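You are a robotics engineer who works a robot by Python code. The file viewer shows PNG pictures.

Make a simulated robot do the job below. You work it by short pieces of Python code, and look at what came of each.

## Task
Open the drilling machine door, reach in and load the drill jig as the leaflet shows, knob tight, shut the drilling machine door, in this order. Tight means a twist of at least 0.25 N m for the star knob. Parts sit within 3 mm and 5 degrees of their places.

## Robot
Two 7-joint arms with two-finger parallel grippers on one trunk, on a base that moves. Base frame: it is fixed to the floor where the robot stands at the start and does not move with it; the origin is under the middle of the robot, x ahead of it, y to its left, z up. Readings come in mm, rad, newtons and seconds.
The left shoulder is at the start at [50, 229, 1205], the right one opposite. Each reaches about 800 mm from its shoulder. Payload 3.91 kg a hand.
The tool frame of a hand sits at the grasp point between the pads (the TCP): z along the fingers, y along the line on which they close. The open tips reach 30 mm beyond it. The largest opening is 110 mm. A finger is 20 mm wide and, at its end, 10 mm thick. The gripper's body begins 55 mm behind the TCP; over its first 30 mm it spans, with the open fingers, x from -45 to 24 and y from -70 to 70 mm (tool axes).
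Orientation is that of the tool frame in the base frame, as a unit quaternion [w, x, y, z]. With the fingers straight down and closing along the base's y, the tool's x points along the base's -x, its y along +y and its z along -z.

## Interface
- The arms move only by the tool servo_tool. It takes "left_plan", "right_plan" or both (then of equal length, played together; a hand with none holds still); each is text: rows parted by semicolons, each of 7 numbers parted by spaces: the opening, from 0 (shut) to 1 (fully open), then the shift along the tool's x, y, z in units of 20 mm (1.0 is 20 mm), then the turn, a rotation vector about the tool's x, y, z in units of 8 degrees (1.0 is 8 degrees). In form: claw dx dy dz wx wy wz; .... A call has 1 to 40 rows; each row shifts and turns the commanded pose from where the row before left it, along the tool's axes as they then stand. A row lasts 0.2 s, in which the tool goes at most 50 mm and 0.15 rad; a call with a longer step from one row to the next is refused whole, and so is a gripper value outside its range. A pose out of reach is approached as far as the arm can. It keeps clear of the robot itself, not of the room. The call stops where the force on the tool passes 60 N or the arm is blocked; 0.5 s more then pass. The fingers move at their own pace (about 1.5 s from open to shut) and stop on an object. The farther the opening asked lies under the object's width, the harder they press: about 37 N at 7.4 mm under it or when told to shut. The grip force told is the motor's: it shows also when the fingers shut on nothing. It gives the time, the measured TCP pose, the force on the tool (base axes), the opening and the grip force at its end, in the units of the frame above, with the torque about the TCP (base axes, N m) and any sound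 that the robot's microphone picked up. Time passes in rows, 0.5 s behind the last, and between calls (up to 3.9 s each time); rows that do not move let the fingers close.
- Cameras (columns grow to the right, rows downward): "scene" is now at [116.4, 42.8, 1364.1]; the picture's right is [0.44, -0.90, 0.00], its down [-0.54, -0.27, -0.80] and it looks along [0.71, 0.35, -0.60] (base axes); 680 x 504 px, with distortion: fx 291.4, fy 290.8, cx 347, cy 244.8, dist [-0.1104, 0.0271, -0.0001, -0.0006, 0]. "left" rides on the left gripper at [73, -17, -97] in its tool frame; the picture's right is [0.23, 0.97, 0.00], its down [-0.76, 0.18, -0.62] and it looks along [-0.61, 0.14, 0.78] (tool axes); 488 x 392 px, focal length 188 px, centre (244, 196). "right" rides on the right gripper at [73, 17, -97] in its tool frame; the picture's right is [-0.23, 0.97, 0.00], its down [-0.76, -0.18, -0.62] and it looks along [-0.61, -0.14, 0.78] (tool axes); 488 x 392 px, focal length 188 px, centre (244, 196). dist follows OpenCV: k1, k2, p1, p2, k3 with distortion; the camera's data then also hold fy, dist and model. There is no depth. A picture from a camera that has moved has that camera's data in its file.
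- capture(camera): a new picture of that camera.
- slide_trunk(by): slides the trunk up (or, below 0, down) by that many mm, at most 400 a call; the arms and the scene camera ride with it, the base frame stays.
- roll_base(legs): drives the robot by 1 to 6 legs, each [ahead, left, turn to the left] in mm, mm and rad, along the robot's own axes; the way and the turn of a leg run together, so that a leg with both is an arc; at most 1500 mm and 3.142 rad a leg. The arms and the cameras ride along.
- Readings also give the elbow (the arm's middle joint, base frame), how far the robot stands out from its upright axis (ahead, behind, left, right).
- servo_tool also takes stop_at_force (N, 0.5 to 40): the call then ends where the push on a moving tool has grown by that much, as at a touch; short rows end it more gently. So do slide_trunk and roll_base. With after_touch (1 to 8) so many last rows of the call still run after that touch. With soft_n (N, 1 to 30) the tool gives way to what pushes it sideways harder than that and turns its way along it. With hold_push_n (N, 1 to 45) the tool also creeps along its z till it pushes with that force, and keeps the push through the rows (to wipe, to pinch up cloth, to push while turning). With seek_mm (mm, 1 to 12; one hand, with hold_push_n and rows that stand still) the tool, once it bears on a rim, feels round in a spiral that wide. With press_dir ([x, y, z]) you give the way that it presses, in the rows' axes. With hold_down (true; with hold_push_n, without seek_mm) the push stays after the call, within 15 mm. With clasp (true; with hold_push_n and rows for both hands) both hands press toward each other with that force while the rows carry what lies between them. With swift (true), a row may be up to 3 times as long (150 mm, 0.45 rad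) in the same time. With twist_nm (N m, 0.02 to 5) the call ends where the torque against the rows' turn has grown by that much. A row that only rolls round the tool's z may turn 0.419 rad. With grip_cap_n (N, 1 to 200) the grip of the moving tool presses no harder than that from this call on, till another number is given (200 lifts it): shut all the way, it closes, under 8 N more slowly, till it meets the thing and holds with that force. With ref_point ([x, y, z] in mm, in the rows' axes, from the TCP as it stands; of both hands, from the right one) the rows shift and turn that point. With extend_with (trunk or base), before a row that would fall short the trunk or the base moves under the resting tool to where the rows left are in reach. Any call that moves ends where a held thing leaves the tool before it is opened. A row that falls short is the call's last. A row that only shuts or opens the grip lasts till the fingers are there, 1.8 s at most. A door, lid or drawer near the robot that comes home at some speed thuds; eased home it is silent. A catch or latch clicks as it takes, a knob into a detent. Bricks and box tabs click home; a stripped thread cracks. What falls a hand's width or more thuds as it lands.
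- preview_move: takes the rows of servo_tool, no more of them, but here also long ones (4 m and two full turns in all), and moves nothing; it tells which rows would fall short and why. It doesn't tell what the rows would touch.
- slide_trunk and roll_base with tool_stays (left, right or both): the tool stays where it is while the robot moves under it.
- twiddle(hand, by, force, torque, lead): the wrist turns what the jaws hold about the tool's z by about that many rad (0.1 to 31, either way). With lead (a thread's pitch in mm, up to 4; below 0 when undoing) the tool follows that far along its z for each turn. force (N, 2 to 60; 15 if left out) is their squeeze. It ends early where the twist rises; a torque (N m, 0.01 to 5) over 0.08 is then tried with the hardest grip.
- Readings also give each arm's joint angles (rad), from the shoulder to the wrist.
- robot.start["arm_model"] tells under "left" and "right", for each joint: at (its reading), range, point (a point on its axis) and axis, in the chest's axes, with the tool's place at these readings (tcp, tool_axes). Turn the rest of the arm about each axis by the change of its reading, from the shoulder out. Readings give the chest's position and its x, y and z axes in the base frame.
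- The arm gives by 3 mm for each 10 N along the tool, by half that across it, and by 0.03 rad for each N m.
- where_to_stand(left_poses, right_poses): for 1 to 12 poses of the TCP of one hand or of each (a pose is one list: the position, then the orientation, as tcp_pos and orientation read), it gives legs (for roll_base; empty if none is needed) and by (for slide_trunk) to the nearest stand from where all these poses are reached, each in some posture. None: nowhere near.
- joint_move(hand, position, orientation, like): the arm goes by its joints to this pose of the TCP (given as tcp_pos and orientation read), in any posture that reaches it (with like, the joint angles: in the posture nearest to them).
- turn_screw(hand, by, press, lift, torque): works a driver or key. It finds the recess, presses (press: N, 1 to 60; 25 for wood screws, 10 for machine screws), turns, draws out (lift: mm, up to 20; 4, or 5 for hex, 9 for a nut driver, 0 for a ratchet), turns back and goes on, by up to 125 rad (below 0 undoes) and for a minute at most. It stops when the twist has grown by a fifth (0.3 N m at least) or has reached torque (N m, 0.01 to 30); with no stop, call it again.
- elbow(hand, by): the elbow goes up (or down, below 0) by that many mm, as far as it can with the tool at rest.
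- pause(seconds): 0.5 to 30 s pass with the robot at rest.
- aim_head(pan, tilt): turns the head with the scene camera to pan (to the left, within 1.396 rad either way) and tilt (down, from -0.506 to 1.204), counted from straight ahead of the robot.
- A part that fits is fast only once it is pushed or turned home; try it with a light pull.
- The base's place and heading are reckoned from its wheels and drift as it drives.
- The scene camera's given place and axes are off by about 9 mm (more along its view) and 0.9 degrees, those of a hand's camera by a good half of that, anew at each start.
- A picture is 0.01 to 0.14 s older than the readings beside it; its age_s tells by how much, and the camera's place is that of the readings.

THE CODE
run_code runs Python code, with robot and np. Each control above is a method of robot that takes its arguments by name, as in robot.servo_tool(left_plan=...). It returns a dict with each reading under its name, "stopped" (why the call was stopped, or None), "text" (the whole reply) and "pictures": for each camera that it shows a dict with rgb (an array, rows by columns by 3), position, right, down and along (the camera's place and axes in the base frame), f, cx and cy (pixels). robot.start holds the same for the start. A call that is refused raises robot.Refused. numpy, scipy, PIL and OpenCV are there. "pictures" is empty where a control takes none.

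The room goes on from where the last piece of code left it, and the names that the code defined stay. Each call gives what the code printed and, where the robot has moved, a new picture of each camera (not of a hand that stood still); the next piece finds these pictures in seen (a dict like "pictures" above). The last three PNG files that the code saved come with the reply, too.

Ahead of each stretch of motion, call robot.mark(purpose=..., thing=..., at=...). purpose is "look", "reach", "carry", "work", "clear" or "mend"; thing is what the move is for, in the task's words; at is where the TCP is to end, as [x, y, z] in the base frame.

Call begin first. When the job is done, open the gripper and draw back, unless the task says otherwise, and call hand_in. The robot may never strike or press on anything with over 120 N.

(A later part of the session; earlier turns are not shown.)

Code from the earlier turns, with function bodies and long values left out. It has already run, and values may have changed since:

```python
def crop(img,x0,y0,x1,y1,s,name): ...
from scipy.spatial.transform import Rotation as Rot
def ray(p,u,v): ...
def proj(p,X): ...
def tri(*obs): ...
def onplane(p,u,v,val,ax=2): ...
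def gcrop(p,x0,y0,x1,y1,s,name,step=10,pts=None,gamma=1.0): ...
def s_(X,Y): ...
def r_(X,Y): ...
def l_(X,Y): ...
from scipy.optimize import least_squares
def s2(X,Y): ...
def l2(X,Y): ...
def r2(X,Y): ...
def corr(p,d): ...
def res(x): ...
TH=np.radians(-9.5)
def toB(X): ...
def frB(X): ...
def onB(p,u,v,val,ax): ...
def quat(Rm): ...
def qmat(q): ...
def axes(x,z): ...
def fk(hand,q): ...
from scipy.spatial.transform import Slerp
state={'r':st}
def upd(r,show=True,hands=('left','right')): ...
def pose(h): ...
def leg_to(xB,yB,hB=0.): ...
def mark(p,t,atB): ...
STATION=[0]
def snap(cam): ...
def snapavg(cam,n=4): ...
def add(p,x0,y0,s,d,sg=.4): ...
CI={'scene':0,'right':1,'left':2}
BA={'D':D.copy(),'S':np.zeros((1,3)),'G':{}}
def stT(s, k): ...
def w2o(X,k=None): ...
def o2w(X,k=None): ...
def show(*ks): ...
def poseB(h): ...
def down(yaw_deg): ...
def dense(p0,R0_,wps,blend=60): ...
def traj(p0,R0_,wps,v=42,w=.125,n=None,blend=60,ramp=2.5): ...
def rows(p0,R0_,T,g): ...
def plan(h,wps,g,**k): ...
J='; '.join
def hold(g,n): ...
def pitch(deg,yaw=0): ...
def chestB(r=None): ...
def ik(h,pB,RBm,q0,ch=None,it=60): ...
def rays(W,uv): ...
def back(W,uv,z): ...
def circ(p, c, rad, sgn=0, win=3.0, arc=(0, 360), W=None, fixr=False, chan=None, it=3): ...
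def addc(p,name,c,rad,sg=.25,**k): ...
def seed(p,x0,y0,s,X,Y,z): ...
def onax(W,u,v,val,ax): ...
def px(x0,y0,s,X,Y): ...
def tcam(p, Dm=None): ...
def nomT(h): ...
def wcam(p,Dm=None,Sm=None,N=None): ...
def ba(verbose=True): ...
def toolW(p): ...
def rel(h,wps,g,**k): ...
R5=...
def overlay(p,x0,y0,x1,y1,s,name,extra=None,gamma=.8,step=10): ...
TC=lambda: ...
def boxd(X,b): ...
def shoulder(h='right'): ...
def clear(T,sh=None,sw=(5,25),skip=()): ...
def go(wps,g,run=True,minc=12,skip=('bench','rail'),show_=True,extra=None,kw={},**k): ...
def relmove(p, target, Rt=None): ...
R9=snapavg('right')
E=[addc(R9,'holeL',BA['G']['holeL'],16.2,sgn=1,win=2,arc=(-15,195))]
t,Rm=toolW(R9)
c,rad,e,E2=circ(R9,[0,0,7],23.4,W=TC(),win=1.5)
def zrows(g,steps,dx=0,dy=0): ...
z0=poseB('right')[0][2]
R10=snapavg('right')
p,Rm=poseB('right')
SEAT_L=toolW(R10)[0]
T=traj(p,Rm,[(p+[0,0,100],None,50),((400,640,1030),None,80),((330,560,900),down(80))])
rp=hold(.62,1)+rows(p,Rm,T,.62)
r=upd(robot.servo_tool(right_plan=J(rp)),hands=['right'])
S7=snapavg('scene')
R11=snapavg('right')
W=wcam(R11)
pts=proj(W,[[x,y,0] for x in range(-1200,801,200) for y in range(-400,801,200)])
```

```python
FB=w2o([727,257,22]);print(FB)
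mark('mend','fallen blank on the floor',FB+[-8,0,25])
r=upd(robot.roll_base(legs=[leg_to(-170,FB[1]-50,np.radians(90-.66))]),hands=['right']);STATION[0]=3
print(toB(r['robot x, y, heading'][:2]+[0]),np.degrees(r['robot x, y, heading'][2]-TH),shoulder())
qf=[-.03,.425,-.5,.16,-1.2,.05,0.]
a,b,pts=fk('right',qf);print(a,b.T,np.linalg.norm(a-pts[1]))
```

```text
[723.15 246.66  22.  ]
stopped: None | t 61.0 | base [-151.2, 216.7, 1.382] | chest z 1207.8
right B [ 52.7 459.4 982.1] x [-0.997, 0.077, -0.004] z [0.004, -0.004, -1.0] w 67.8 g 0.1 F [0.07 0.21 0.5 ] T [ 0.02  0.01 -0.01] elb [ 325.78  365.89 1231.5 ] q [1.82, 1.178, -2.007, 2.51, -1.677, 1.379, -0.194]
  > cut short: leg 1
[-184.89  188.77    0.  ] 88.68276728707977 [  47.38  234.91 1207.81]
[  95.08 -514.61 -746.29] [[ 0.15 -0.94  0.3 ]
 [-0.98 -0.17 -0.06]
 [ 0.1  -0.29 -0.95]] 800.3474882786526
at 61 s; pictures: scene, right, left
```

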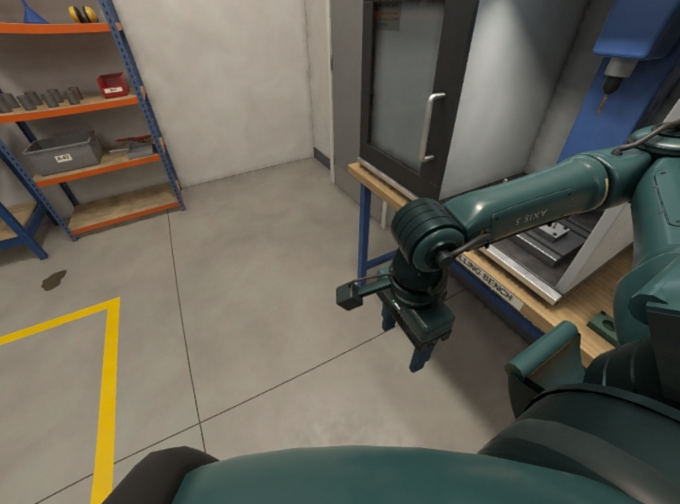

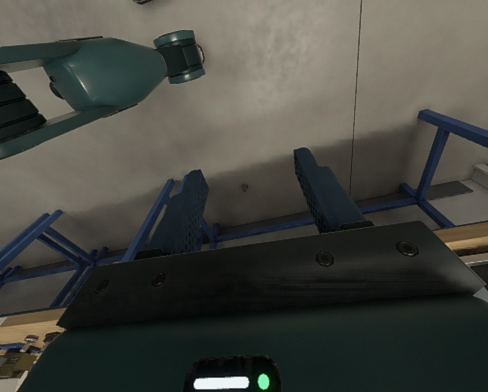

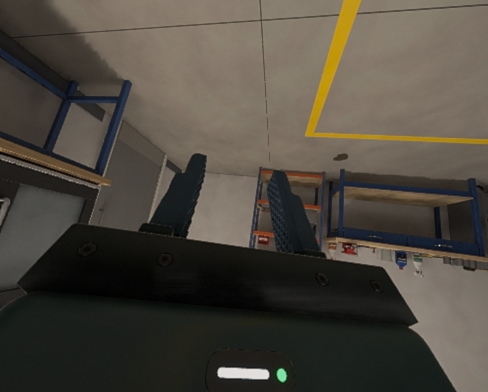

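```python
print(r['text'])
R12=snapavg('right');S8=snapavg('scene')
gcrop(R12,225,170,265,205,20,'a.png',gamma=.6,step=5)
print(back(wcam(R12),[[244.5,187.5]],22))
overlay(S8,400,60,680,380,4,'b.png')
# stretched posture: tool along the shoulder line, tilted out by 24.5 deg, closing along the chest's x
def stretched(tilt,dist=799.5,roll=0,j3=-.4):
    t=np.radians(tilt);z=np.array([0,-np.sin(t),-np.cos(t)]);Rm=axes([0,1,0],z)@Rot.from_rotvec([0,0,np.radians(roll)]).as_matrix()
    return np.array([50,-229,0])+dist*z,Rm
pc,Rc_=stretched(24.5)
q,er,pts=ik('right',pc,Rc_,[-.1,.42,-.4,.3,-1.4,-.0,-1.3],ch=(np.zeros(3),np.eye(3)),it=300);print(q,er,pc)
q0=np.array(state['r']['right_joint angles']);c,C=chestB()
for s in np.linspace(0,1,9):
    a,b,pts=fk('right',q0+s*(q-q0));print(c+C@a,c+C@pts[3],c+C@pts[5])
```

```text
clock: 61.0
left_tcp_pos: [-564.0, 511.3, 986.0]
left_orientation: [0.293, -0.474, 0.812, 0.174]
left_wrist_force: [-0.5, -0.4, -1.1]
left_wrist_torque: [0.01, 0.02, -0.02]
left_width: 49.8
left_grasp_force: 0.0
left_joint angles: [-0.689, 0.363, 1.243, 2.3, 1.442, -1.606, -0.695]
left_elbow: [-522.5, 161.7, 985.0]
right_tcp_pos: [127.8, 444.4, 982.1]
right_orientation: [0.002, 0.121, 0.993, -0.002]
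right_wrist_force: [0.1, 0.2, 0.5]
right_wrist_torque: [0.02, 0.01, -0.01]
right_width: 67.8
right_grasp_force: 0.1
right_joint angles: [1.82, 1.178, -2.007, 2.51, -1.677, 1.379, -0.194]
right_elbow: [381.7, 307.1, 1231.5]
trunk travel left (down, up): [-428.0, 75.0]
robot x, y, heading: [-151.2, 216.7, 1.382]
stands out: [332.0, 295.0, 552.0, 570.0]
chest position: [-148.8, 217.6, 1207.8]
chest axes: [[0.1871, 0.9823, -0.0003], [-0.9823, 0.1871, -0.0001], [0.0, 0.0003, 1.0]]
head pan, tilt: [-0.499, 0.7]
cut short: leg 1
[[721.61 254.86  22.  ]]
[-0.02  0.44 -0.5   0.03 -2.86  0.02 -1.35] 0.004946588725583996 [  50.   -560.55 -727.51]
[ 52.85 458.6  981.97] [ 329.74  361.93 1232.96] [  52.09  459.74 1171.96]
[ 43.19 575.19 960.73] [ 316.07  390.77 1206.04] [  62.44  540.82 1146.6 ]
[ 53.51 678.45 934.23] [ 300.12  411.03 1167.84] [  82.62  610.08 1109.1 ]
[ 89.97 755.49 891.03] [ 282.11  419.17 1121.55] [ 115.65  660.02 1053.28]
[152.75 789.97 820.86] [ 262.31  412.84 1071.3 ] [161.57 679.21 974.98]
[232.44 763.04 722.76] [ 240.99  391.08 1021.75] [215.13 653.19 876.81]
[310.98 659.07 611.47] [218.39 354.39 977.65] [265.53 569.01 772.48]
[366.52 474.76 517.59] [194.76 304.67 943.41] [298.71 423.1  687.39]
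[379.63 227.33 479.5 ] [170.32 245.05 922.71] [301.45 229.27 652.66]
at 61 s; pictures: a.png, b.png
```

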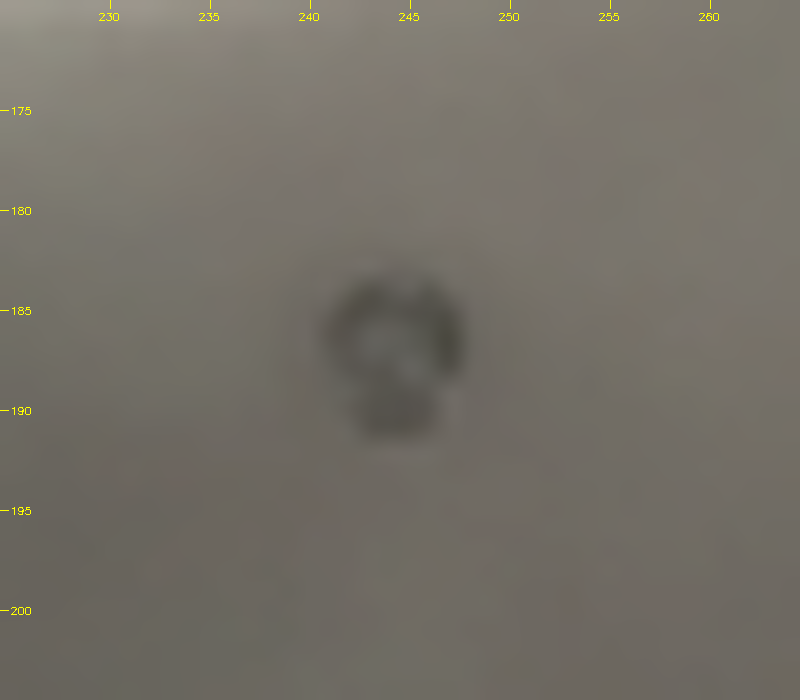

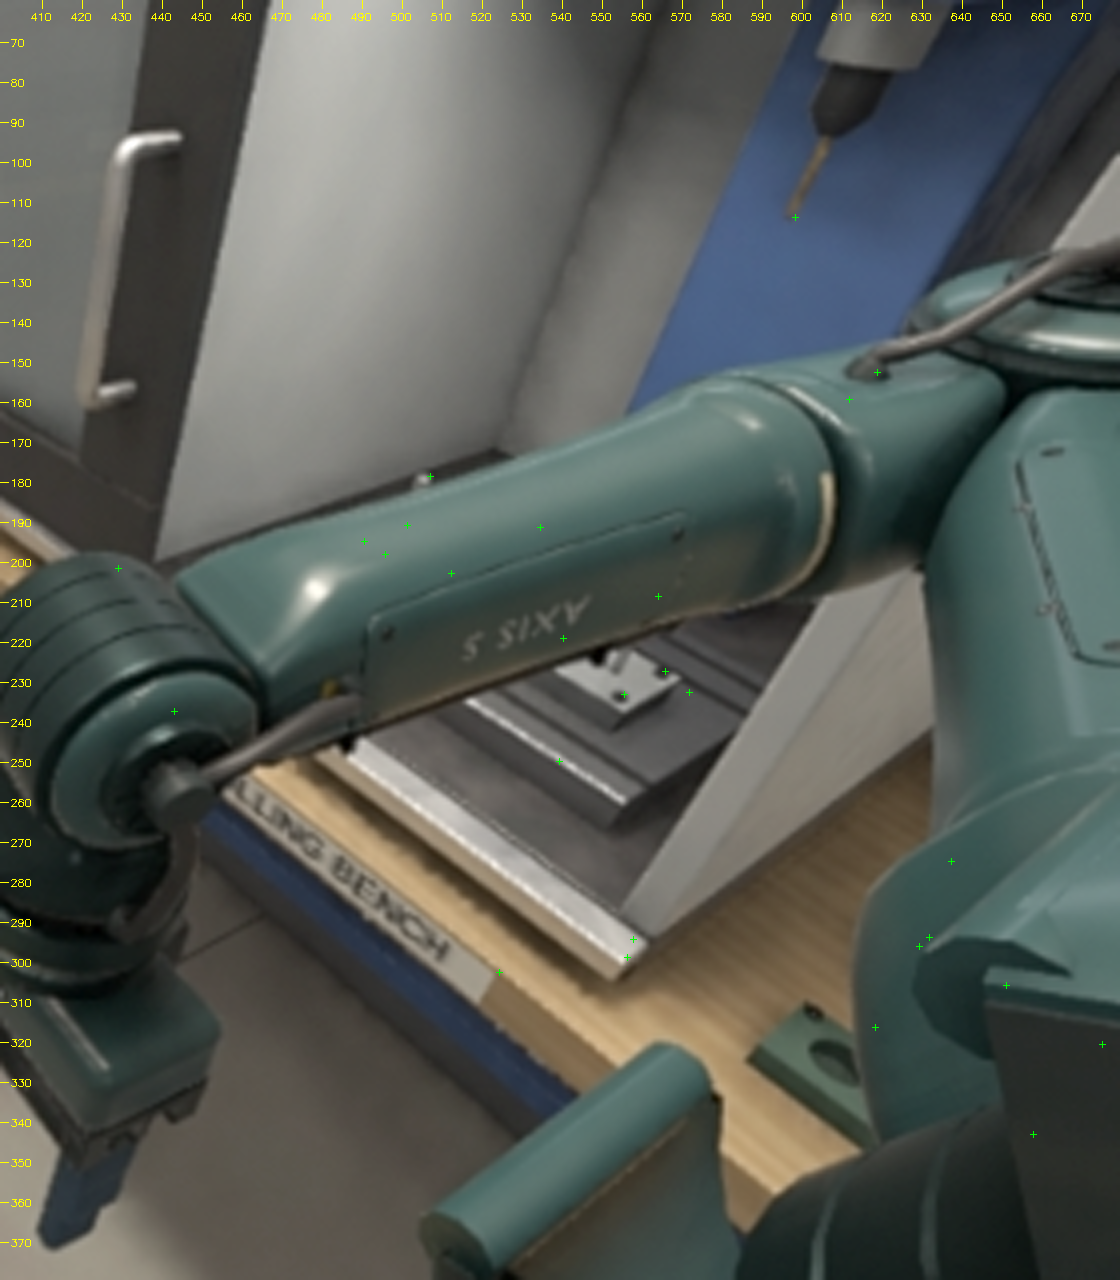

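```python
c,C=chestB();pc,Rc_=stretched(24.4,798)
tg=c+C@pc;Rt=C@Rc_
mark('mend','fallen blank on the floor',tg)
p,Rm=poseB('right')
rp=plan('right',[(tg-60*Rt[:,2]-[0,-10,0],Rt,50),(tg,Rt)],.62,v=40,ramp=4)
t=robot.preview_move(right_plan=J(rp))['text'];print(len(rp),t)
if t.startswith('every'):
    r=upd(robot.servo_tool(right_plan=J(rp)),hands=['right']);print(r['stands out'],r['trunk travel left (down, up)'],np.linalg.norm(poseB('right')[0]-shoulder()))
```

```text
21 right hand would fall short: row 2, 4, 15, 16, 17, 19 (row 2: joint 4 at its end (1 is at the shoulder); short by 8.0 mm and 0.0 rad; another posture of the arm reaches the last pose; with extend_with the robot looks for a place from which the rows are in reach)
at 61 s; pictures: scene
```

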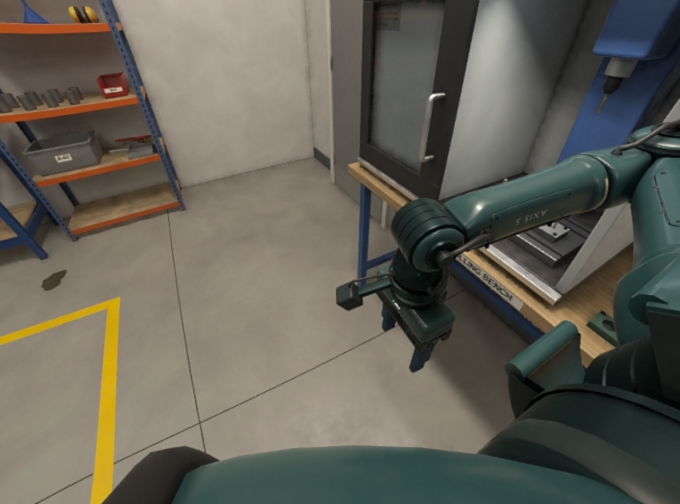

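```python
def simq(h,T,step=2):
    q=state['r'][h+'_joint angles']
    for i,(a,b) in enumerate(T):
        q,er,pts=ik(h,a,b,q)
        if i%step==step-1 or i==len(T)-1: print(i+1,a,q,round(er,3),'elb',pts[3])
Rmid=Slerp([0,1],Rot.from_matrix([Rm,Rt]))(.3).as_matrix()
for dist in (798,790,770):
  for mid in ([300,-300,-430],[250,-380,-480]):
    pc,Rc_=stretched(24.4,dist);tg=c+C@pc
    T=traj(p,Rm,[(c+C@np.array(mid),Rmid,150),(tg,Rt)],v=40,ramp=4)
    print(dist,mid,len(T),robot.preview_move(right_plan=J(rows(p,Rm,T,.62)))['text'][:190])
simq('right',T)
```

```text
798 [300, -300, -430] 21 right hand would fall short: row 16, 17, 18, 19 (row 16: joint 5 at its end (1 is at the shoulder); short by 17.0 mm and 0.017 rad; another posture of the arm reaches the last pose; with ext
798 [250, -380, -480] 21 right hand would fall short: row 17, 18, 19 (row 17: joint 5 at its end (1 is at the shoulder); short by 36.0 mm and 0.035 rad; another posture of the arm reaches the last pose; with extend_
790 [300, -300, -430] 21 right hand would fall short: row 16, 17, 18, 19 (row 16: joint 5 at its end (1 is at the shoulder); short by 18.0 mm and 0.017 rad; another posture of the arm reaches the last pose; with ext
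790 [250, -380, -480] 21 right hand would fall short: row 17, 18, 19, 21 (row 17: joint 5 at its end (1 is at the shoulder); short by 37.0 mm and 0.035 rad; another posture of the arm reaches the last pose; with ext
770 [300, -300, -430] 21 right hand would fall short: row 16, 17, 18, 19 (row 16: joint 5 at its end (1 is at the shoulder); short by 19.0 mm and 0.017 rad; another posture of the arm reaches the last pose; with ext
770 [250, -380, -480] 20 right hand would fall short: row 16, 17, 18, 19 (row 16: joint 5 at its end (1 is at the shoulder); short by 32.0 mm and 0.035 rad; another posture of the arm reaches the last pose; with ext
2 [ 62.68 457.53 965.2 ] [ 1.78  1.21 -2.05  2.5  -1.75  1.36 -0.22] 0.0 elb [ 333.53  354.48 1225.56]
4 [ 92.62 451.94 914.48] [ 1.67  1.28 -2.16  2.45 -1.95  1.28 -0.29] 0.0 elb [ 341.7   334.25 1207.53]
6 [132.54 444.36 846.89] [ 1.53  1.31 -2.27  2.32 -2.16  1.13 -0.35] 0.0 elb [ 345.11  321.96 1191.28]
8 [172.87 429.83 780.76] [ 1.39  1.29 -2.35  2.15 -2.32  0.95 -0.35] 0.0 elb [ 343.37  323.61 1176.02]
10 [213.18 403.95 718.21] [ 1.22  1.23 -2.4   1.96 -2.48  0.79 -0.26] 0.0 elb [ 337.61  332.06 1154.73]
12 [252.56 367.16 660.72] [ 1.02  1.15 -2.4   1.76 -2.68  0.69 -0.08] 0.0 elb [ 326.99  339.48 1121.92]
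14 [290.39 321.6  608.67] [ 0.74  1.08 -2.3   1.54 -2.86  0.62  0.08] 0.0 elb [ 315.37  327.27 1080.76]
16 [327.9  274.59 557.64] [-0.24  0.98 -0.98  1.22 -2.86  0.6  -0.61] 0.033 elb [ 293.88  196.12 1022.81]
18 [356.03 239.33 519.37] [-0.14  0.87 -1.18  0.88 -2.86  0.41 -0.54] 0.086 elb [272.23 206.8  995.34]
20 [365.41 227.58 506.61] [-0.13  0.79 -1.18  0.71 -2.86  0.33 -0.57] 0.087 elb [254.1  207.67 977.55]
at 61 s; pictures: scene
```

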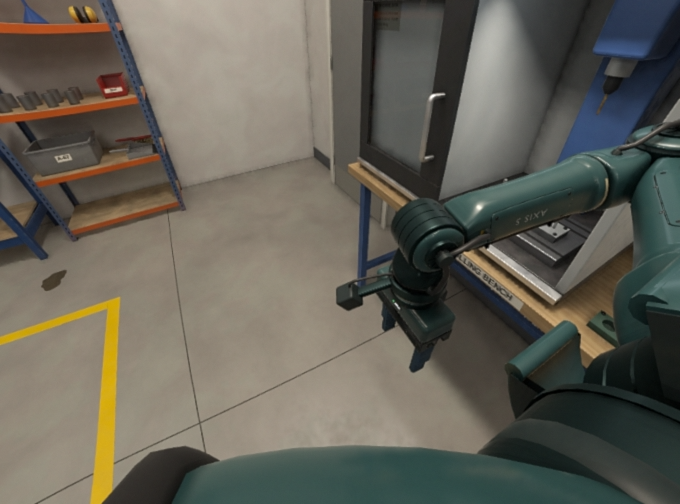

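```python
def solve_stretch(tilt,j3,j4,j5,j6,roll=0,fwd=0):
    pc,Rc_=stretched(tilt,801,roll);tipd=pc-np.array([50,-229,0])+[fwd,0,0];tipd/=np.linalg.norm(tipd)
    def f(x):
        a,b,_=fk('right',[x[0],x[1],j3,j4,j5,j6,x[2]]);d=a+30*b[:,2]-[50,-229,0];d/=np.linalg.norm(d)
        return np.r_[d-tipd,.1*(b[:,0]-Rc_[:,0])]
    x=least_squares(f,[0,.4,-.5]).x;return np.array([x[0],x[1],j3,j4,j5,j6,x[2]])
from scipy.interpolate import CubicSpline
q0=np.array(state['r']['right_joint angles']);a0_,b0_,_=fk('right',q0);p,Rm=poseB('right');off=p-(c+C@a0_)
for j3 in (-1.2,-1.6):
  for j5 in (-2.2,-2.5):
    qf=solve_stretch(24.4,j3,.25,j5,.16);a,b,pts=fk('right',qf);print(qf,a,np.linalg.norm(a+30*b[:,2]-[50,-229,0]),b[:,2],b[:,1])
    qm=(q0+qf)/2+np.array([-.3,.1,0,.35,0,.1,0])
    cs=CubicSpline([0,.5,1],[q0,qm,qf]);n=24;T=[]
    for s in np.arange(1,n+1)/n:
        u=s-np.sin(2*np.pi*s)/2/np.pi*.6;a,b,pts=fk('right',cs(u));T.append((c+C@a+off*(1-u),C@b))
    print('   ',robot.preview_move(right_plan=J(rows(p,Rm,T,.62)))['text'][:200],max(t[0][0] for t in T),max(np.linalg.norm(T[i+1][0]-T[i][0]) for i in range(n-1)))
print(np.array([t[0] for t in T])[::3])
```

```text
[-0.02  0.56 -1.2   0.25 -2.2   0.16 -1.29] [  52.4  -560.95 -726.68] 828.7649407666231 [-0.08 -0.36 -0.93] [ 1.   -0.03 -0.07]
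    every row is in reach 379.32059130401433 53.005499764385206
[-0.02  0.55 -1.2   0.25 -2.5   0.16 -0.99] [  51.98 -560.1  -727.75] 829.4604905790237 [-0.07 -0.39 -0.92] [ 1.   -0.03 -0.06]
    every row is in reach 378.4660309003906 53.04246927664879
[ 0.04  0.56 -1.6   0.25 -2.2   0.16 -0.92] [  52.85 -559.81 -727.2 ] 828.7652287516463 [-0.1  -0.39 -0.92] [ 1.   -0.04 -0.09]
    every row is in reach 378.18989619304966 53.092720070156794
[ 0.03  0.55 -1.6   0.25 -2.5   0.16 -0.62] [  52.1  -559.21 -728.16] 829.4606807716535 [-0.07 -0.41 -0.91] [ 1.   -0.03 -0.06]
    every row is in reach 377.5784099139636 53.41482029925398
[[ 51.28 457.12 971.73]
 [ 46.71 447.61 930.32]
 [ 44.09 428.96 855.93]
 [ 58.33 393.84 738.95]
 [113.28 340.02 603.53]
 [206.56 286.17 506.57]
 [295.9  252.02 472.67]
 [352.78 235.61 473.54]]
at 61 s; pictures: scene
```

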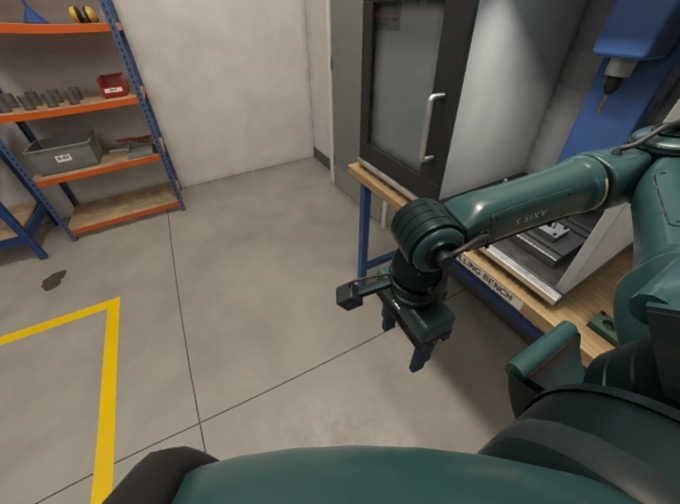

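```python
qf=solve_stretch(24.4,-1.2,.25,-2.5,.16,fwd=15)
qm=(q0+qf)/2+np.array([-.3,.1,0,.35,0,.1,0]);cs=CubicSpline([0,.5,1],[q0,qm,qf]);n=28;T=[]
for s in np.arange(1,n+1)/n:
    u=s-np.sin(2*np.pi*s)/2/np.pi*.6;a,b,pts=fk('right',cs(u));T.append((c+C@a+off*(1-u),C@b))
rp=rows(p,Rm,T,.62);t=robot.preview_move(right_plan=J(rp))['text'];print(t)
if t.startswith('every'):
    mark('mend','fallen blank on the floor',T[-1][0])
    r=upd(robot.servo_tool(right_plan=J(rp)),hands=['right']);print(r['stands out'],r['trunk travel left (down, up)'],np.linalg.norm(poseB('right')[0]-shoulder()),T[-1][0])
    mark('look','bench edge beside my shoulder',T[-1][0])
    r=upd(robot.aim_head(pan=-1.39,tilt=.8),show=False)
    R13=snapavg('right');S9=snapavg('scene')
```

```text
every row is in reach
stopped: None | t 67.1 | base [-151.2, 216.3, 1.382] | chest z 1208.2
right B [377.73 244.5  481.5 ] x [-0.921, 0.021, -0.388] z [0.387, -0.057, -0.92] w 67.8 g 0.0 F [ 0.48 -0.43  0.4 ] T [ 0.   -0.01  0.02] elb [199.69 255.97 937.2 ] q [0.117, 0.578, -1.993, 0.316, -2.484, 0.119, -0.283]
  > right joints allow a turn about the tool's z of: [4.538, -3.491]
[295.0, 295.0, 552.0, 581.0] [-428.0, 75.0] 798.4362291311498 [378.75 244.21 480.25]
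at 69 s; pictures: scene, right
```

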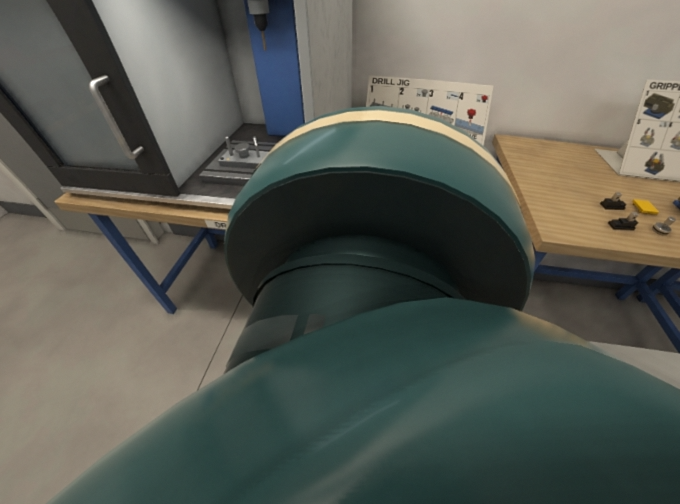

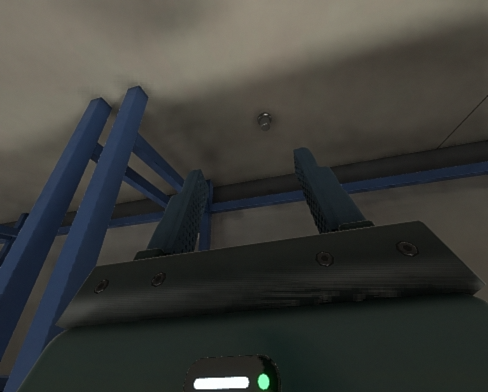

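```python
gcrop(R13,245,100,285,140,20,'a.png',gamma=.5,step=5)
gcrop(S9,200,80,560,380,4,'b.png',gamma=.6,step=20)
def ccam(p):
    q=corr(p,BA['D'][CI[p['cam']]]);o=np.array(p['r']['chest position']);Cm=np.array(p['r']['chest axes']).T
    q['position']=(q['position']-o)@Cm
    for a in('right','down','along'): q[a]=q[a]@Cm
    return q
Wc=ccam(S9);print(Wc['position'])
def ringfit(uv):
    d=rays(Wc,uv)
    def f(x):
        X=Wc['position']+d*((x[0]-Wc['position'][1])/d[:,1])[:,None];return np.hypot(X[:,0]-50,X[:,2])-x[1]
    s=least_squares(f,[-190,80]);return s.x,s.fun
print('inner rim',ringfit([[227,250],[243,210],[290,182],[360,168],[430,180],[490,215],[528,265]]))
print('beige ring',ringfit([[285,140],[320,123],[365,116],[420,123],[470,145],[505,178]]))
print(back(wcam(R13),[[264.5,120.5]],14))
```

```text
[ 44.96 -80.84 141.72]
inner rim (array([-176.1 ,   83.76]), array([ 0.02, -0.24, -0.97,  0.71,  0.63, -0.7 ,  0.55]))
beige ring (array([-214.02,   89.43]), array([ 0.4 ,  0.49,  0.15, -0.31, -0.36, -0.36]))
[[729.19 254.02  14.  ]]
at 69 s; pictures: a.png, b.png
```

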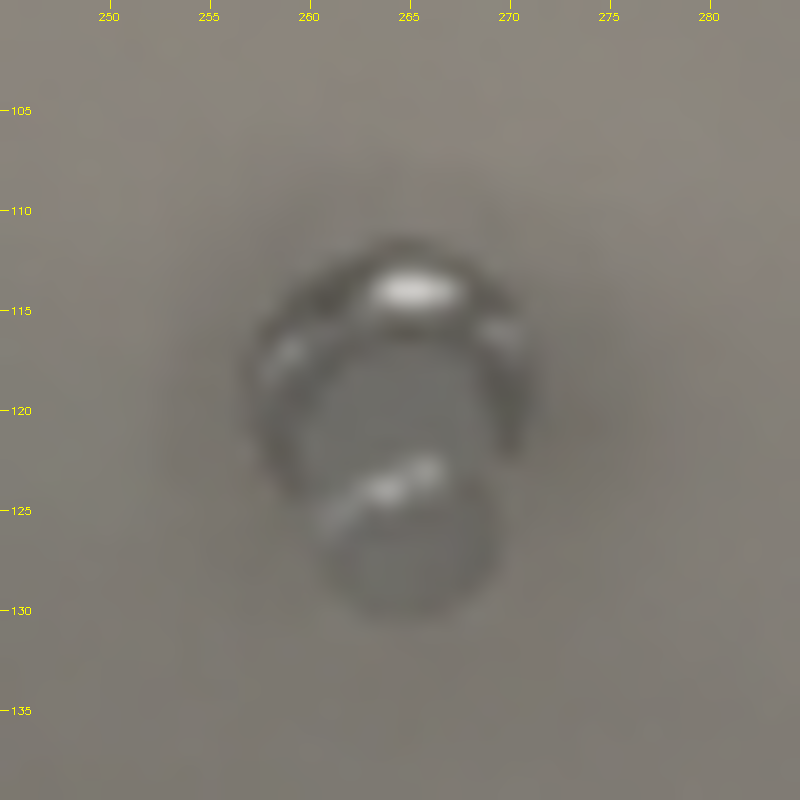

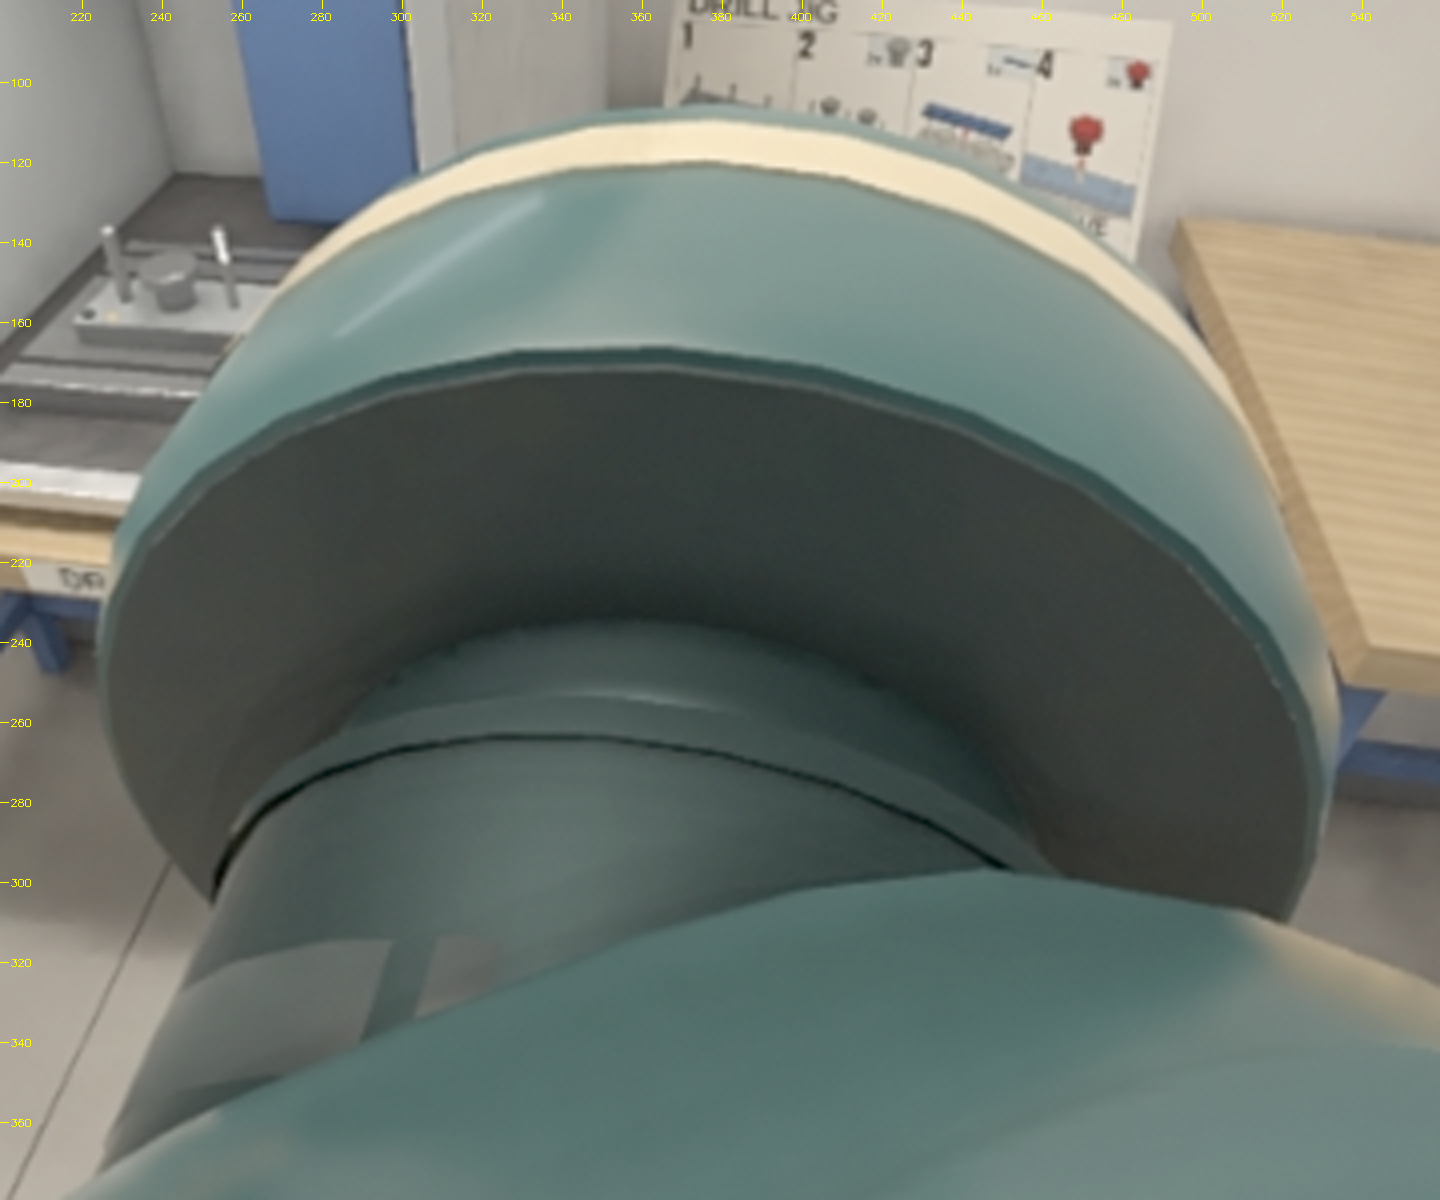

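```python
c,C=chestB();NL=nomT('left');pl,Rl=poseB('left')
def lookpose(cam,pit,yaw):
    Rm=pitch(pit,yaw);tcp=np.array(cam,float)-Rm@NL['position']
    W=dict(NL);W['position']=np.array(cam,float)
    for a in('right','down','along'): W[a]=Rm@NL[a]
    return tcp,Rm,W
for cam,pit,yaw in [((380,-170,60),35,-125),((380,-200,60),35,-125),((350,-200,80),40,-130),((330,-180,80),40,-135),((400,-200,60),30,-135)]:
    tcp,Rm,W=lookpose(cam,pit,yaw)
    T=traj(pl,Rl,[(c+C@np.array([480,150,-60]),C@pitch(40,-65),200),(c+C@tcp,C@Rm)],v=42)
    print(cam,pit,yaw,'tcp',tcp,'wrist',tcp-190*Rm[:,2],proj(W,[[50,-317,0],[50,-229,90],[50,-400,-150]]).round().tolist(),len(T),robot.preview_move(left_plan=J(rows(pl,Rl,T,.1)))['text'][:160])
```

```text
(380, -170, 60) 35 -125 tcp [ 324.42 -279.64   64.13] wrist [ 413.69 -152.15  173.11] [[101.0, 118.0], [-4.0, 168.0], [165.0, 55.0]] 24 every row is in reach
(380, -200, 60) 35 -125 tcp [ 324.42 -309.64   64.13] wrist [ 413.69 -182.15  173.11] [[76.0, 109.0], [-56.0, 163.0], [150.0, 42.0]] 25 every row is in reach
(350, -200, 80) 40 -130 tcp [ 285.14 -304.3    73.51] wrist [ 378.7  -192.8   195.64] [[115.0, 122.0], [-2.0, 170.0], [183.0, 62.0]] 25 every row is in reach
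(330, -180, 80) 40 -135 tcp [ 256.3  -278.25   73.51] wrist [ 359.22 -175.33  195.64] [[158.0, 134.0], [67.0, 181.0], [216.0, 74.0]] 25 every row is in reach
(400, -200, 60) 30 -135 tcp [ 326.81 -297.74   74.72] wrist [ 443.16 -181.39  169.72] [[124.0, 106.0], [38.0, 153.0], [185.0, 38.0]] 25 left hand would fall short: row 25 (row 25: joint 2, 5 at its end (1 is at the shoulder); short by 7.0 mm and 0.017 rad; the last pose is in reach with the trun
at 69 s; pictures: scene
```

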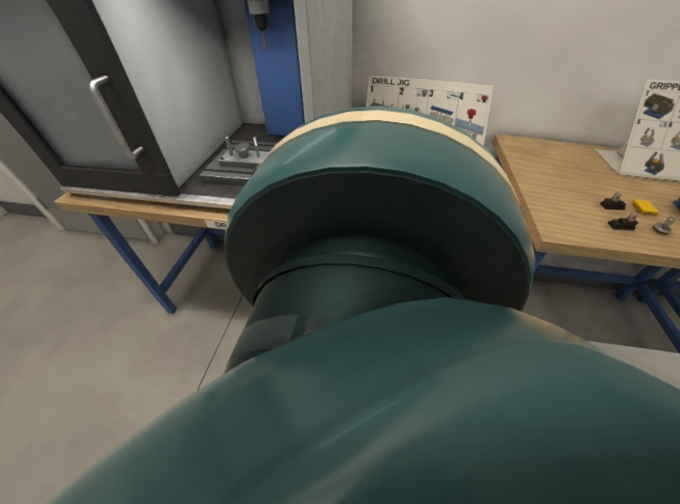

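```python
tcp,Rm,W=lookpose((332,-190,82),40,-135)
T=traj(pl,Rl,[(c+C@np.array([480,150,-60]),C@pitch(40,-65),200),(c+C@tcp,C@Rm)],v=44)
lp=rows(pl,Rl,T,.45);t=robot.preview_move(left_plan=J(lp))['text'];print(t)
if t.startswith('every'):
    mark('look','gap between my shoulder and the bench edge',T[-1][0])
    r=upd(robot.servo_tool(left_plan=J(lp)),hands=['left']);print(r['stands out'])
    L7=snapavg('left');gcrop(L7,0,0,330,260,4,'a.png',gamma=.7)
```

```text
every row is in reach
stopped: None | t 74.0 | base [-151.2, 216.3, 1.382] | chest z 1208.5
left B [ 111.39  438.3  1284.1 ] x [-0.445, 0.464, -0.766] z [0.531, -0.552, -0.642] w 49.8 g 0.0 F [ 0.41  0.58 -0.3 ] T [-0.01 -0.   -0.03] elb [-264.34  504.19 1291.3 ] q [1.85, -0.408, -1.152, 1.005, 2.279, -1.358, -0.81]
  > left joints allow a turn about the tool's z of: [2.094, -4.014]
[412.0, 295.0, 296.0, 581.0]
at 74 s; pictures: scene, left, a.png
```

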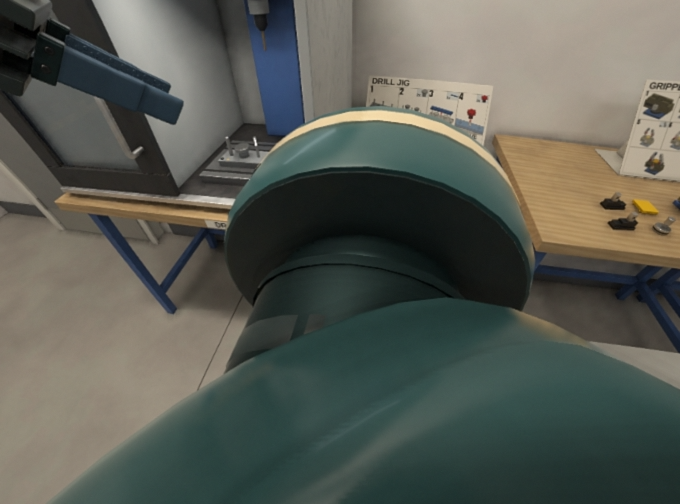

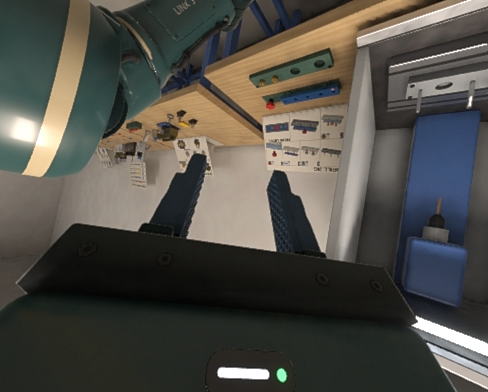

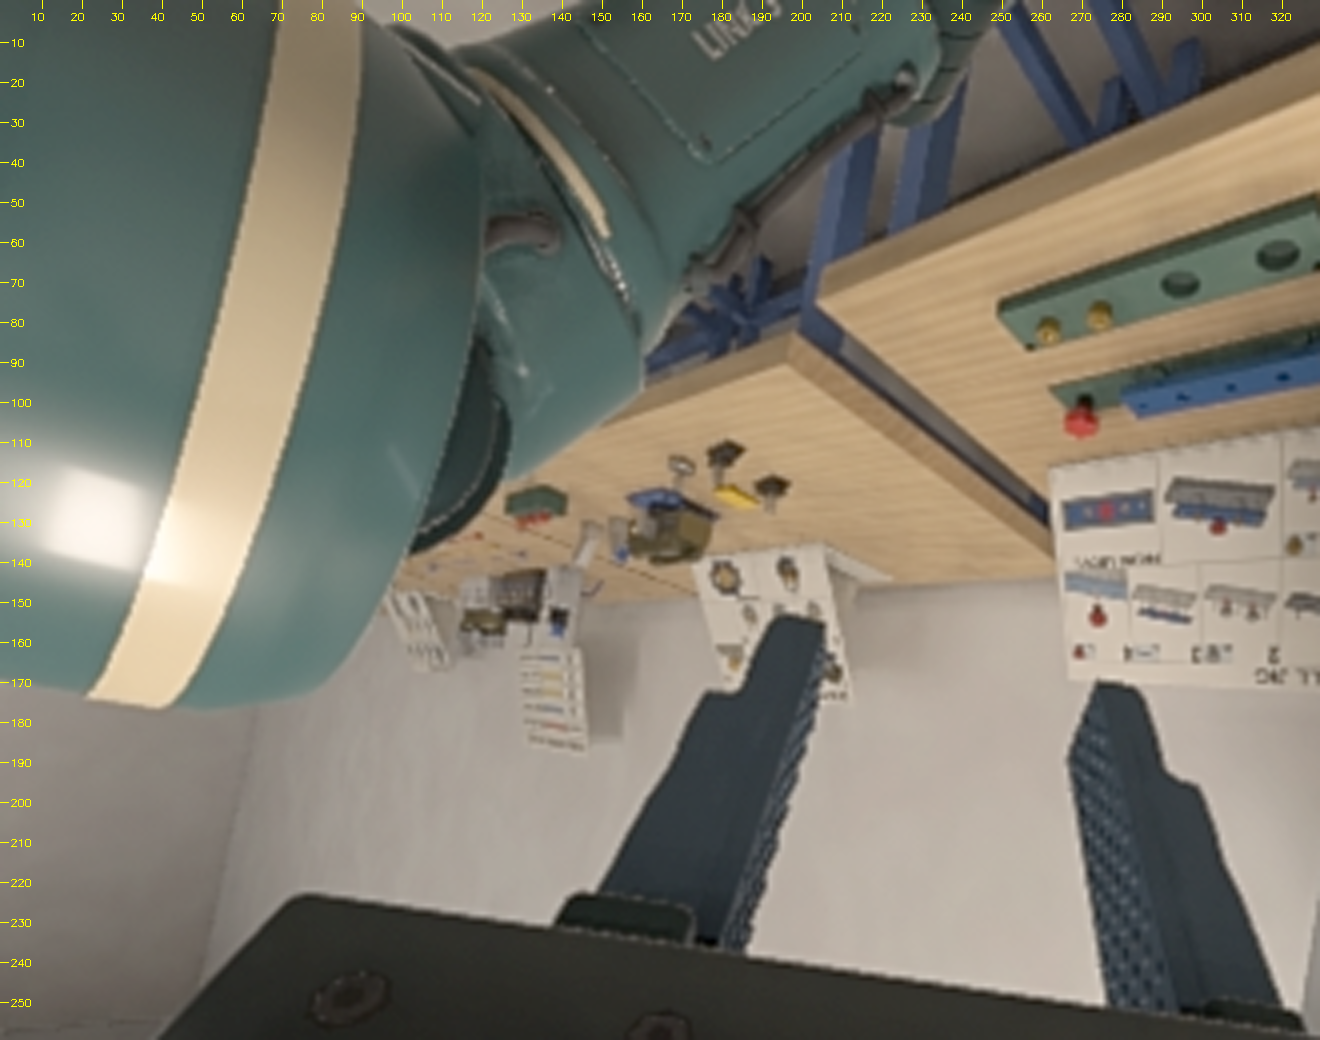

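```python
Wc=ccam(L7)
sil=[(410,555),(470,520),(505,482),(570,435),(643,388),(648,335),(690,275),(760,225),(860,135),(915,120),(965,55)]
d=rays(Wc,[px(0,0,4,*s) for s in sil])
for x in (50,60):
    X=Wc['position']+d*((x-Wc['position'][0])/d[:,0])[:,None];print(np.c_[-X[:,1]-229,X[:,2]].round().tolist())
add(L7,0,0,4,{'bench FR':(816,302),'bushR':(1048,332),'bushL':(1100,317),'knob':(1081,423),'plate hR':(1147,405),'plate bR':(1185,396),'plate mid':(1231,386),'plate bL':(1283,376),'tray2 corner':(1048,386),'tray screw':(1031,347)},.5)
add(S8,400,60,4,{'drill tip':(792,214),'jig screw FR':(620,696),'jig screw BR':(662,678),'label R top':(495,973),'jig pinL top':(422,480)},.5)
add(S9,200,80,4,{'jig dot':(112,316),'jig screw':(89,315),'jig pinL top':(108,229),'stud top':(219,230)},.5)
ba();show('bench FR','label R top','label L top')
W=wcam(L7)
print('edge',[onax(W,*px(0,0,4,*s),792,2) for s in [(816,302),(1000,220),(1300,85)]],'under',[onax(W,*px(0,0,4,*s),473,0) for s in [(816,302),(824,265),(1000,185),(1300,50)]])
W=wcam(S8)
print('apron',[onax(W,*px(400,60,4,*s),535,0) for s in [(215,810),(540,1090),(520,1115),(210,845)]])
W=wcam(R13)
for z in (14,44): print(z,back(W,[px(245,100,20,385,395),px(245,100,20,400,545)],z))
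```

```text
[[38.0, 33.0], [51.0, 16.0], [58.0, -0.0], [75.0, -25.0], [96.0, -54.0], [94.0, -74.0], [105.0, -105.0], [130.0, -144.0], [170.0, -217.0], [199.0, -251.0], [224.0, -309.0]]
[[35.0, 34.0], [48.0, 18.0], [55.0, 3.0], [71.0, -21.0], [91.0, -50.0], [90.0, -68.0], [100.0, -98.0], [124.0, -136.0], [162.0, -207.0], [191.0, -239.0], [215.0, -295.0]]
cost 76.1 n 617 F [ 9.63  0.83 29.79]
[-1.97 -1.68  3.29 -0.17 -0.16 -0.06]
[[-2.36  3.41  0.63]
 [ 8.    2.56  0.43]]
bench FR         [ 472.42 -138.07  796.29] odo [ 461.95 -145.47  796.29] sd [2.11 1.62 3.19]
label R top      [473.56 462.02 792.29] odo [467.56 454.6  792.29] sd [1.28 1.15 1.5 ]
label L top      [474.49 762.74 792.65] odo [470.73 755.31 792.65] sd [1.48 1.64 1.63]
edge [array([ 478.21, -146.82,  792.  ]), array([474.21,  95.57, 792.  ]), array([469.33, 339.37, 792.  ])] under [array([ 473.  , -139.17,  797.68]), array([ 473.  , -137.33,  758.39]), array([473.  ,  89.54, 759.66]), array([473.  , 333.98, 762.04])]
apron [array([535.  , 736.27, 681.5 ]), array([535.  , 412.94, 677.11]), array([535.  , 413.52, 644.68]), array([535.  , 730.11, 644.46])]
14 [[727.17 251.37  14.  ]
 [759.53 248.94  14.  ]]
44 [[701.8  252.53  44.  ]
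 [732.31 250.24  44.  ]]
at 74 s; pictures: none, as the robot has not moved
```

```python
p,Rm=poseB('right')
mark('mend','fallen blank on the floor',p-[0,0,428])
r=upd(robot.slide_trunk(by=-400));print(r['stands out'],r['trunk travel left (down, up)'],r['chest axes'],shoulder())
R14=snapavg('right')
```

```text
stopped: None | t 78.9 | base [-151.2, 216.3, 1.382] | chest z 808.6
left B [110.71 439.3  886.8 ] x [-0.445, 0.463, -0.767] z [0.531, -0.554, -0.642] w 49.8 g 0.1 F [0.  0.  0.2] T [ 0.01 -0.02 -0.01] elb [-266.23  505.8   892.8 ] q [1.85, -0.41, -1.152, 1.004, 2.278, -1.36, -0.812]
right B [378.37 246.12  81.4 ] x [-0.92, 0.025, -0.39] z [0.389, -0.059, -0.92] w 67.8 g 0.0 F [-0.36  0.34  0.1 ] T [ 0.01  0.02 -0.02] elb [200.83 255.85 537.3 ] q [0.126, 0.574, -2.046, 0.312, -2.47, 0.113, -0.246]
[412.0, 295.0, 296.0, 582.0] [-28.0, 475.0] [[0.1869, 0.9824, 0.0], [-0.9824, 0.1869, 0.0], [0.0, 0.0, 1.0]] [ 46.58 233.71 808.6 ]
at 79 s; pictures: scene, right, left
```

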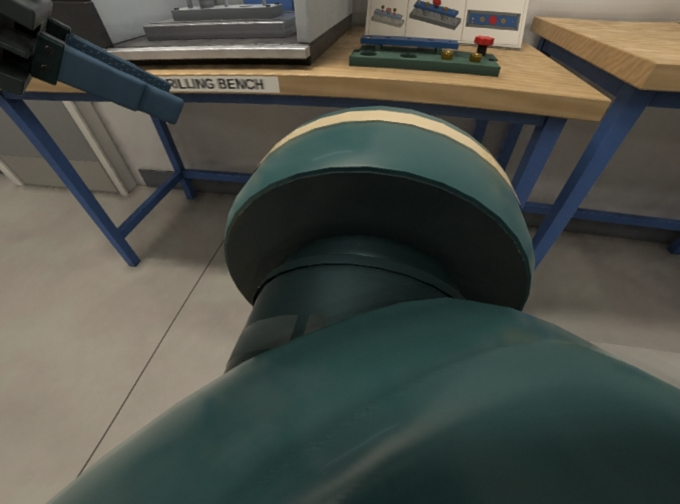

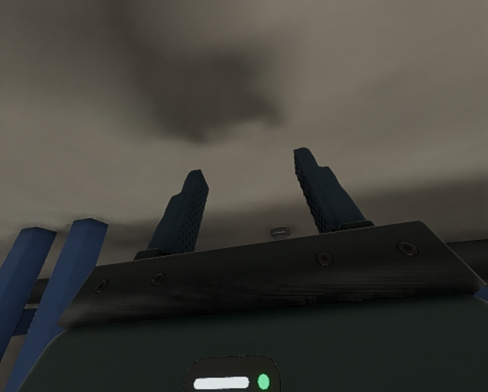

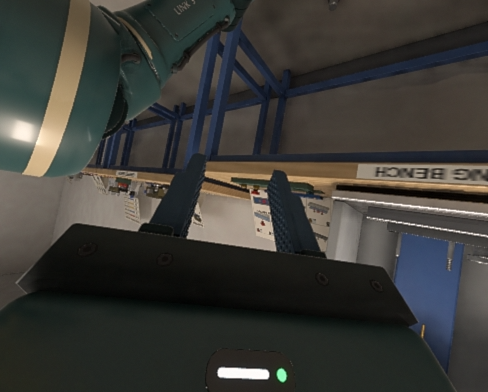

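```python
mark('mend','fallen blank on the floor',[710,243,55])
r=upd(robot.slide_trunk(by=-27),hands=['right']);print(r['trunk travel left (down, up)'],shoulder())
p,Rm=poseB('right');tip=p+30*Rm[:,2];print('tip',tip)
bl=w2o([729,251,30]);print(bl)
if tip[2]>20:
    d=np.array([bl[0]-80-tip[0],bl[1]+2-tip[1],0]);c,C=chestB();dc=C.T@d;print(dc)
    r=upd(robot.roll_base(legs=[[float(dc[0]),float(dc[1]),0]]));STATION[0]=4;print(shoulder())
    R15=snapavg('right');L8=snapavg('left');S10=snapavg('scene')
    gcrop(R15,190,130,330,250,8,'a.png',gamma=.5);gcrop(L8,60,0,400,230,4,'b.png',gamma=.6)
```

```text
stopped: None | t 79.8 | base [-151.2, 216.3, 1.382] | chest z 780.8
right B [377.32 244.53  54.3 ] x [-0.92, 0.022, -0.391] z [0.389, -0.061, -0.919] w 67.8 g 0.1 F [0.08 0.12 0.4 ] T [ 0.01  0.01 -0.01] elb [201.81 256.02 511.2 ] q [0.126, 0.572, -2.044, 0.312, -2.468, 0.113, -0.251]
[-1.0, 502.0] [ 46.23 233.35 780.8 ]
tip [388.98 242.7   26.72]
[721.42 241.68  30.  ]
[   6.58 -252.36    0.  ]
stopped: None | t 82.7 | base [99.1, 175.9, 1.387] | chest z 780.1
left B [361.88 444.62 858.9 ] x [-0.445, 0.463, -0.767] z [0.531, -0.554, -0.642] w 49.8 g 0.1 F [-0.62  0.1  -0.1 ] T [-0.   -0.03  0.01] elb [-15.63 512.04 864.9 ] q [1.85, -0.41, -1.152, 1.004, 2.278, -1.361, -0.812]
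right B [628.84 248.9   53.4 ] x [-0.92, 0.022, -0.391] z [0.389, -0.061, -0.919] w 67.8 g 0.1 F [ 0.   0.  -0.2] T [ 0.03 -0.    0.01] elb [451.78 263.07 512.2 ] q [0.126, 0.574, -2.042, 0.314, -2.471, 0.115, -0.25]
[297.74 239.06 780.12]
at 83 s; pictures: scene, right, left, a.png, b.png
```

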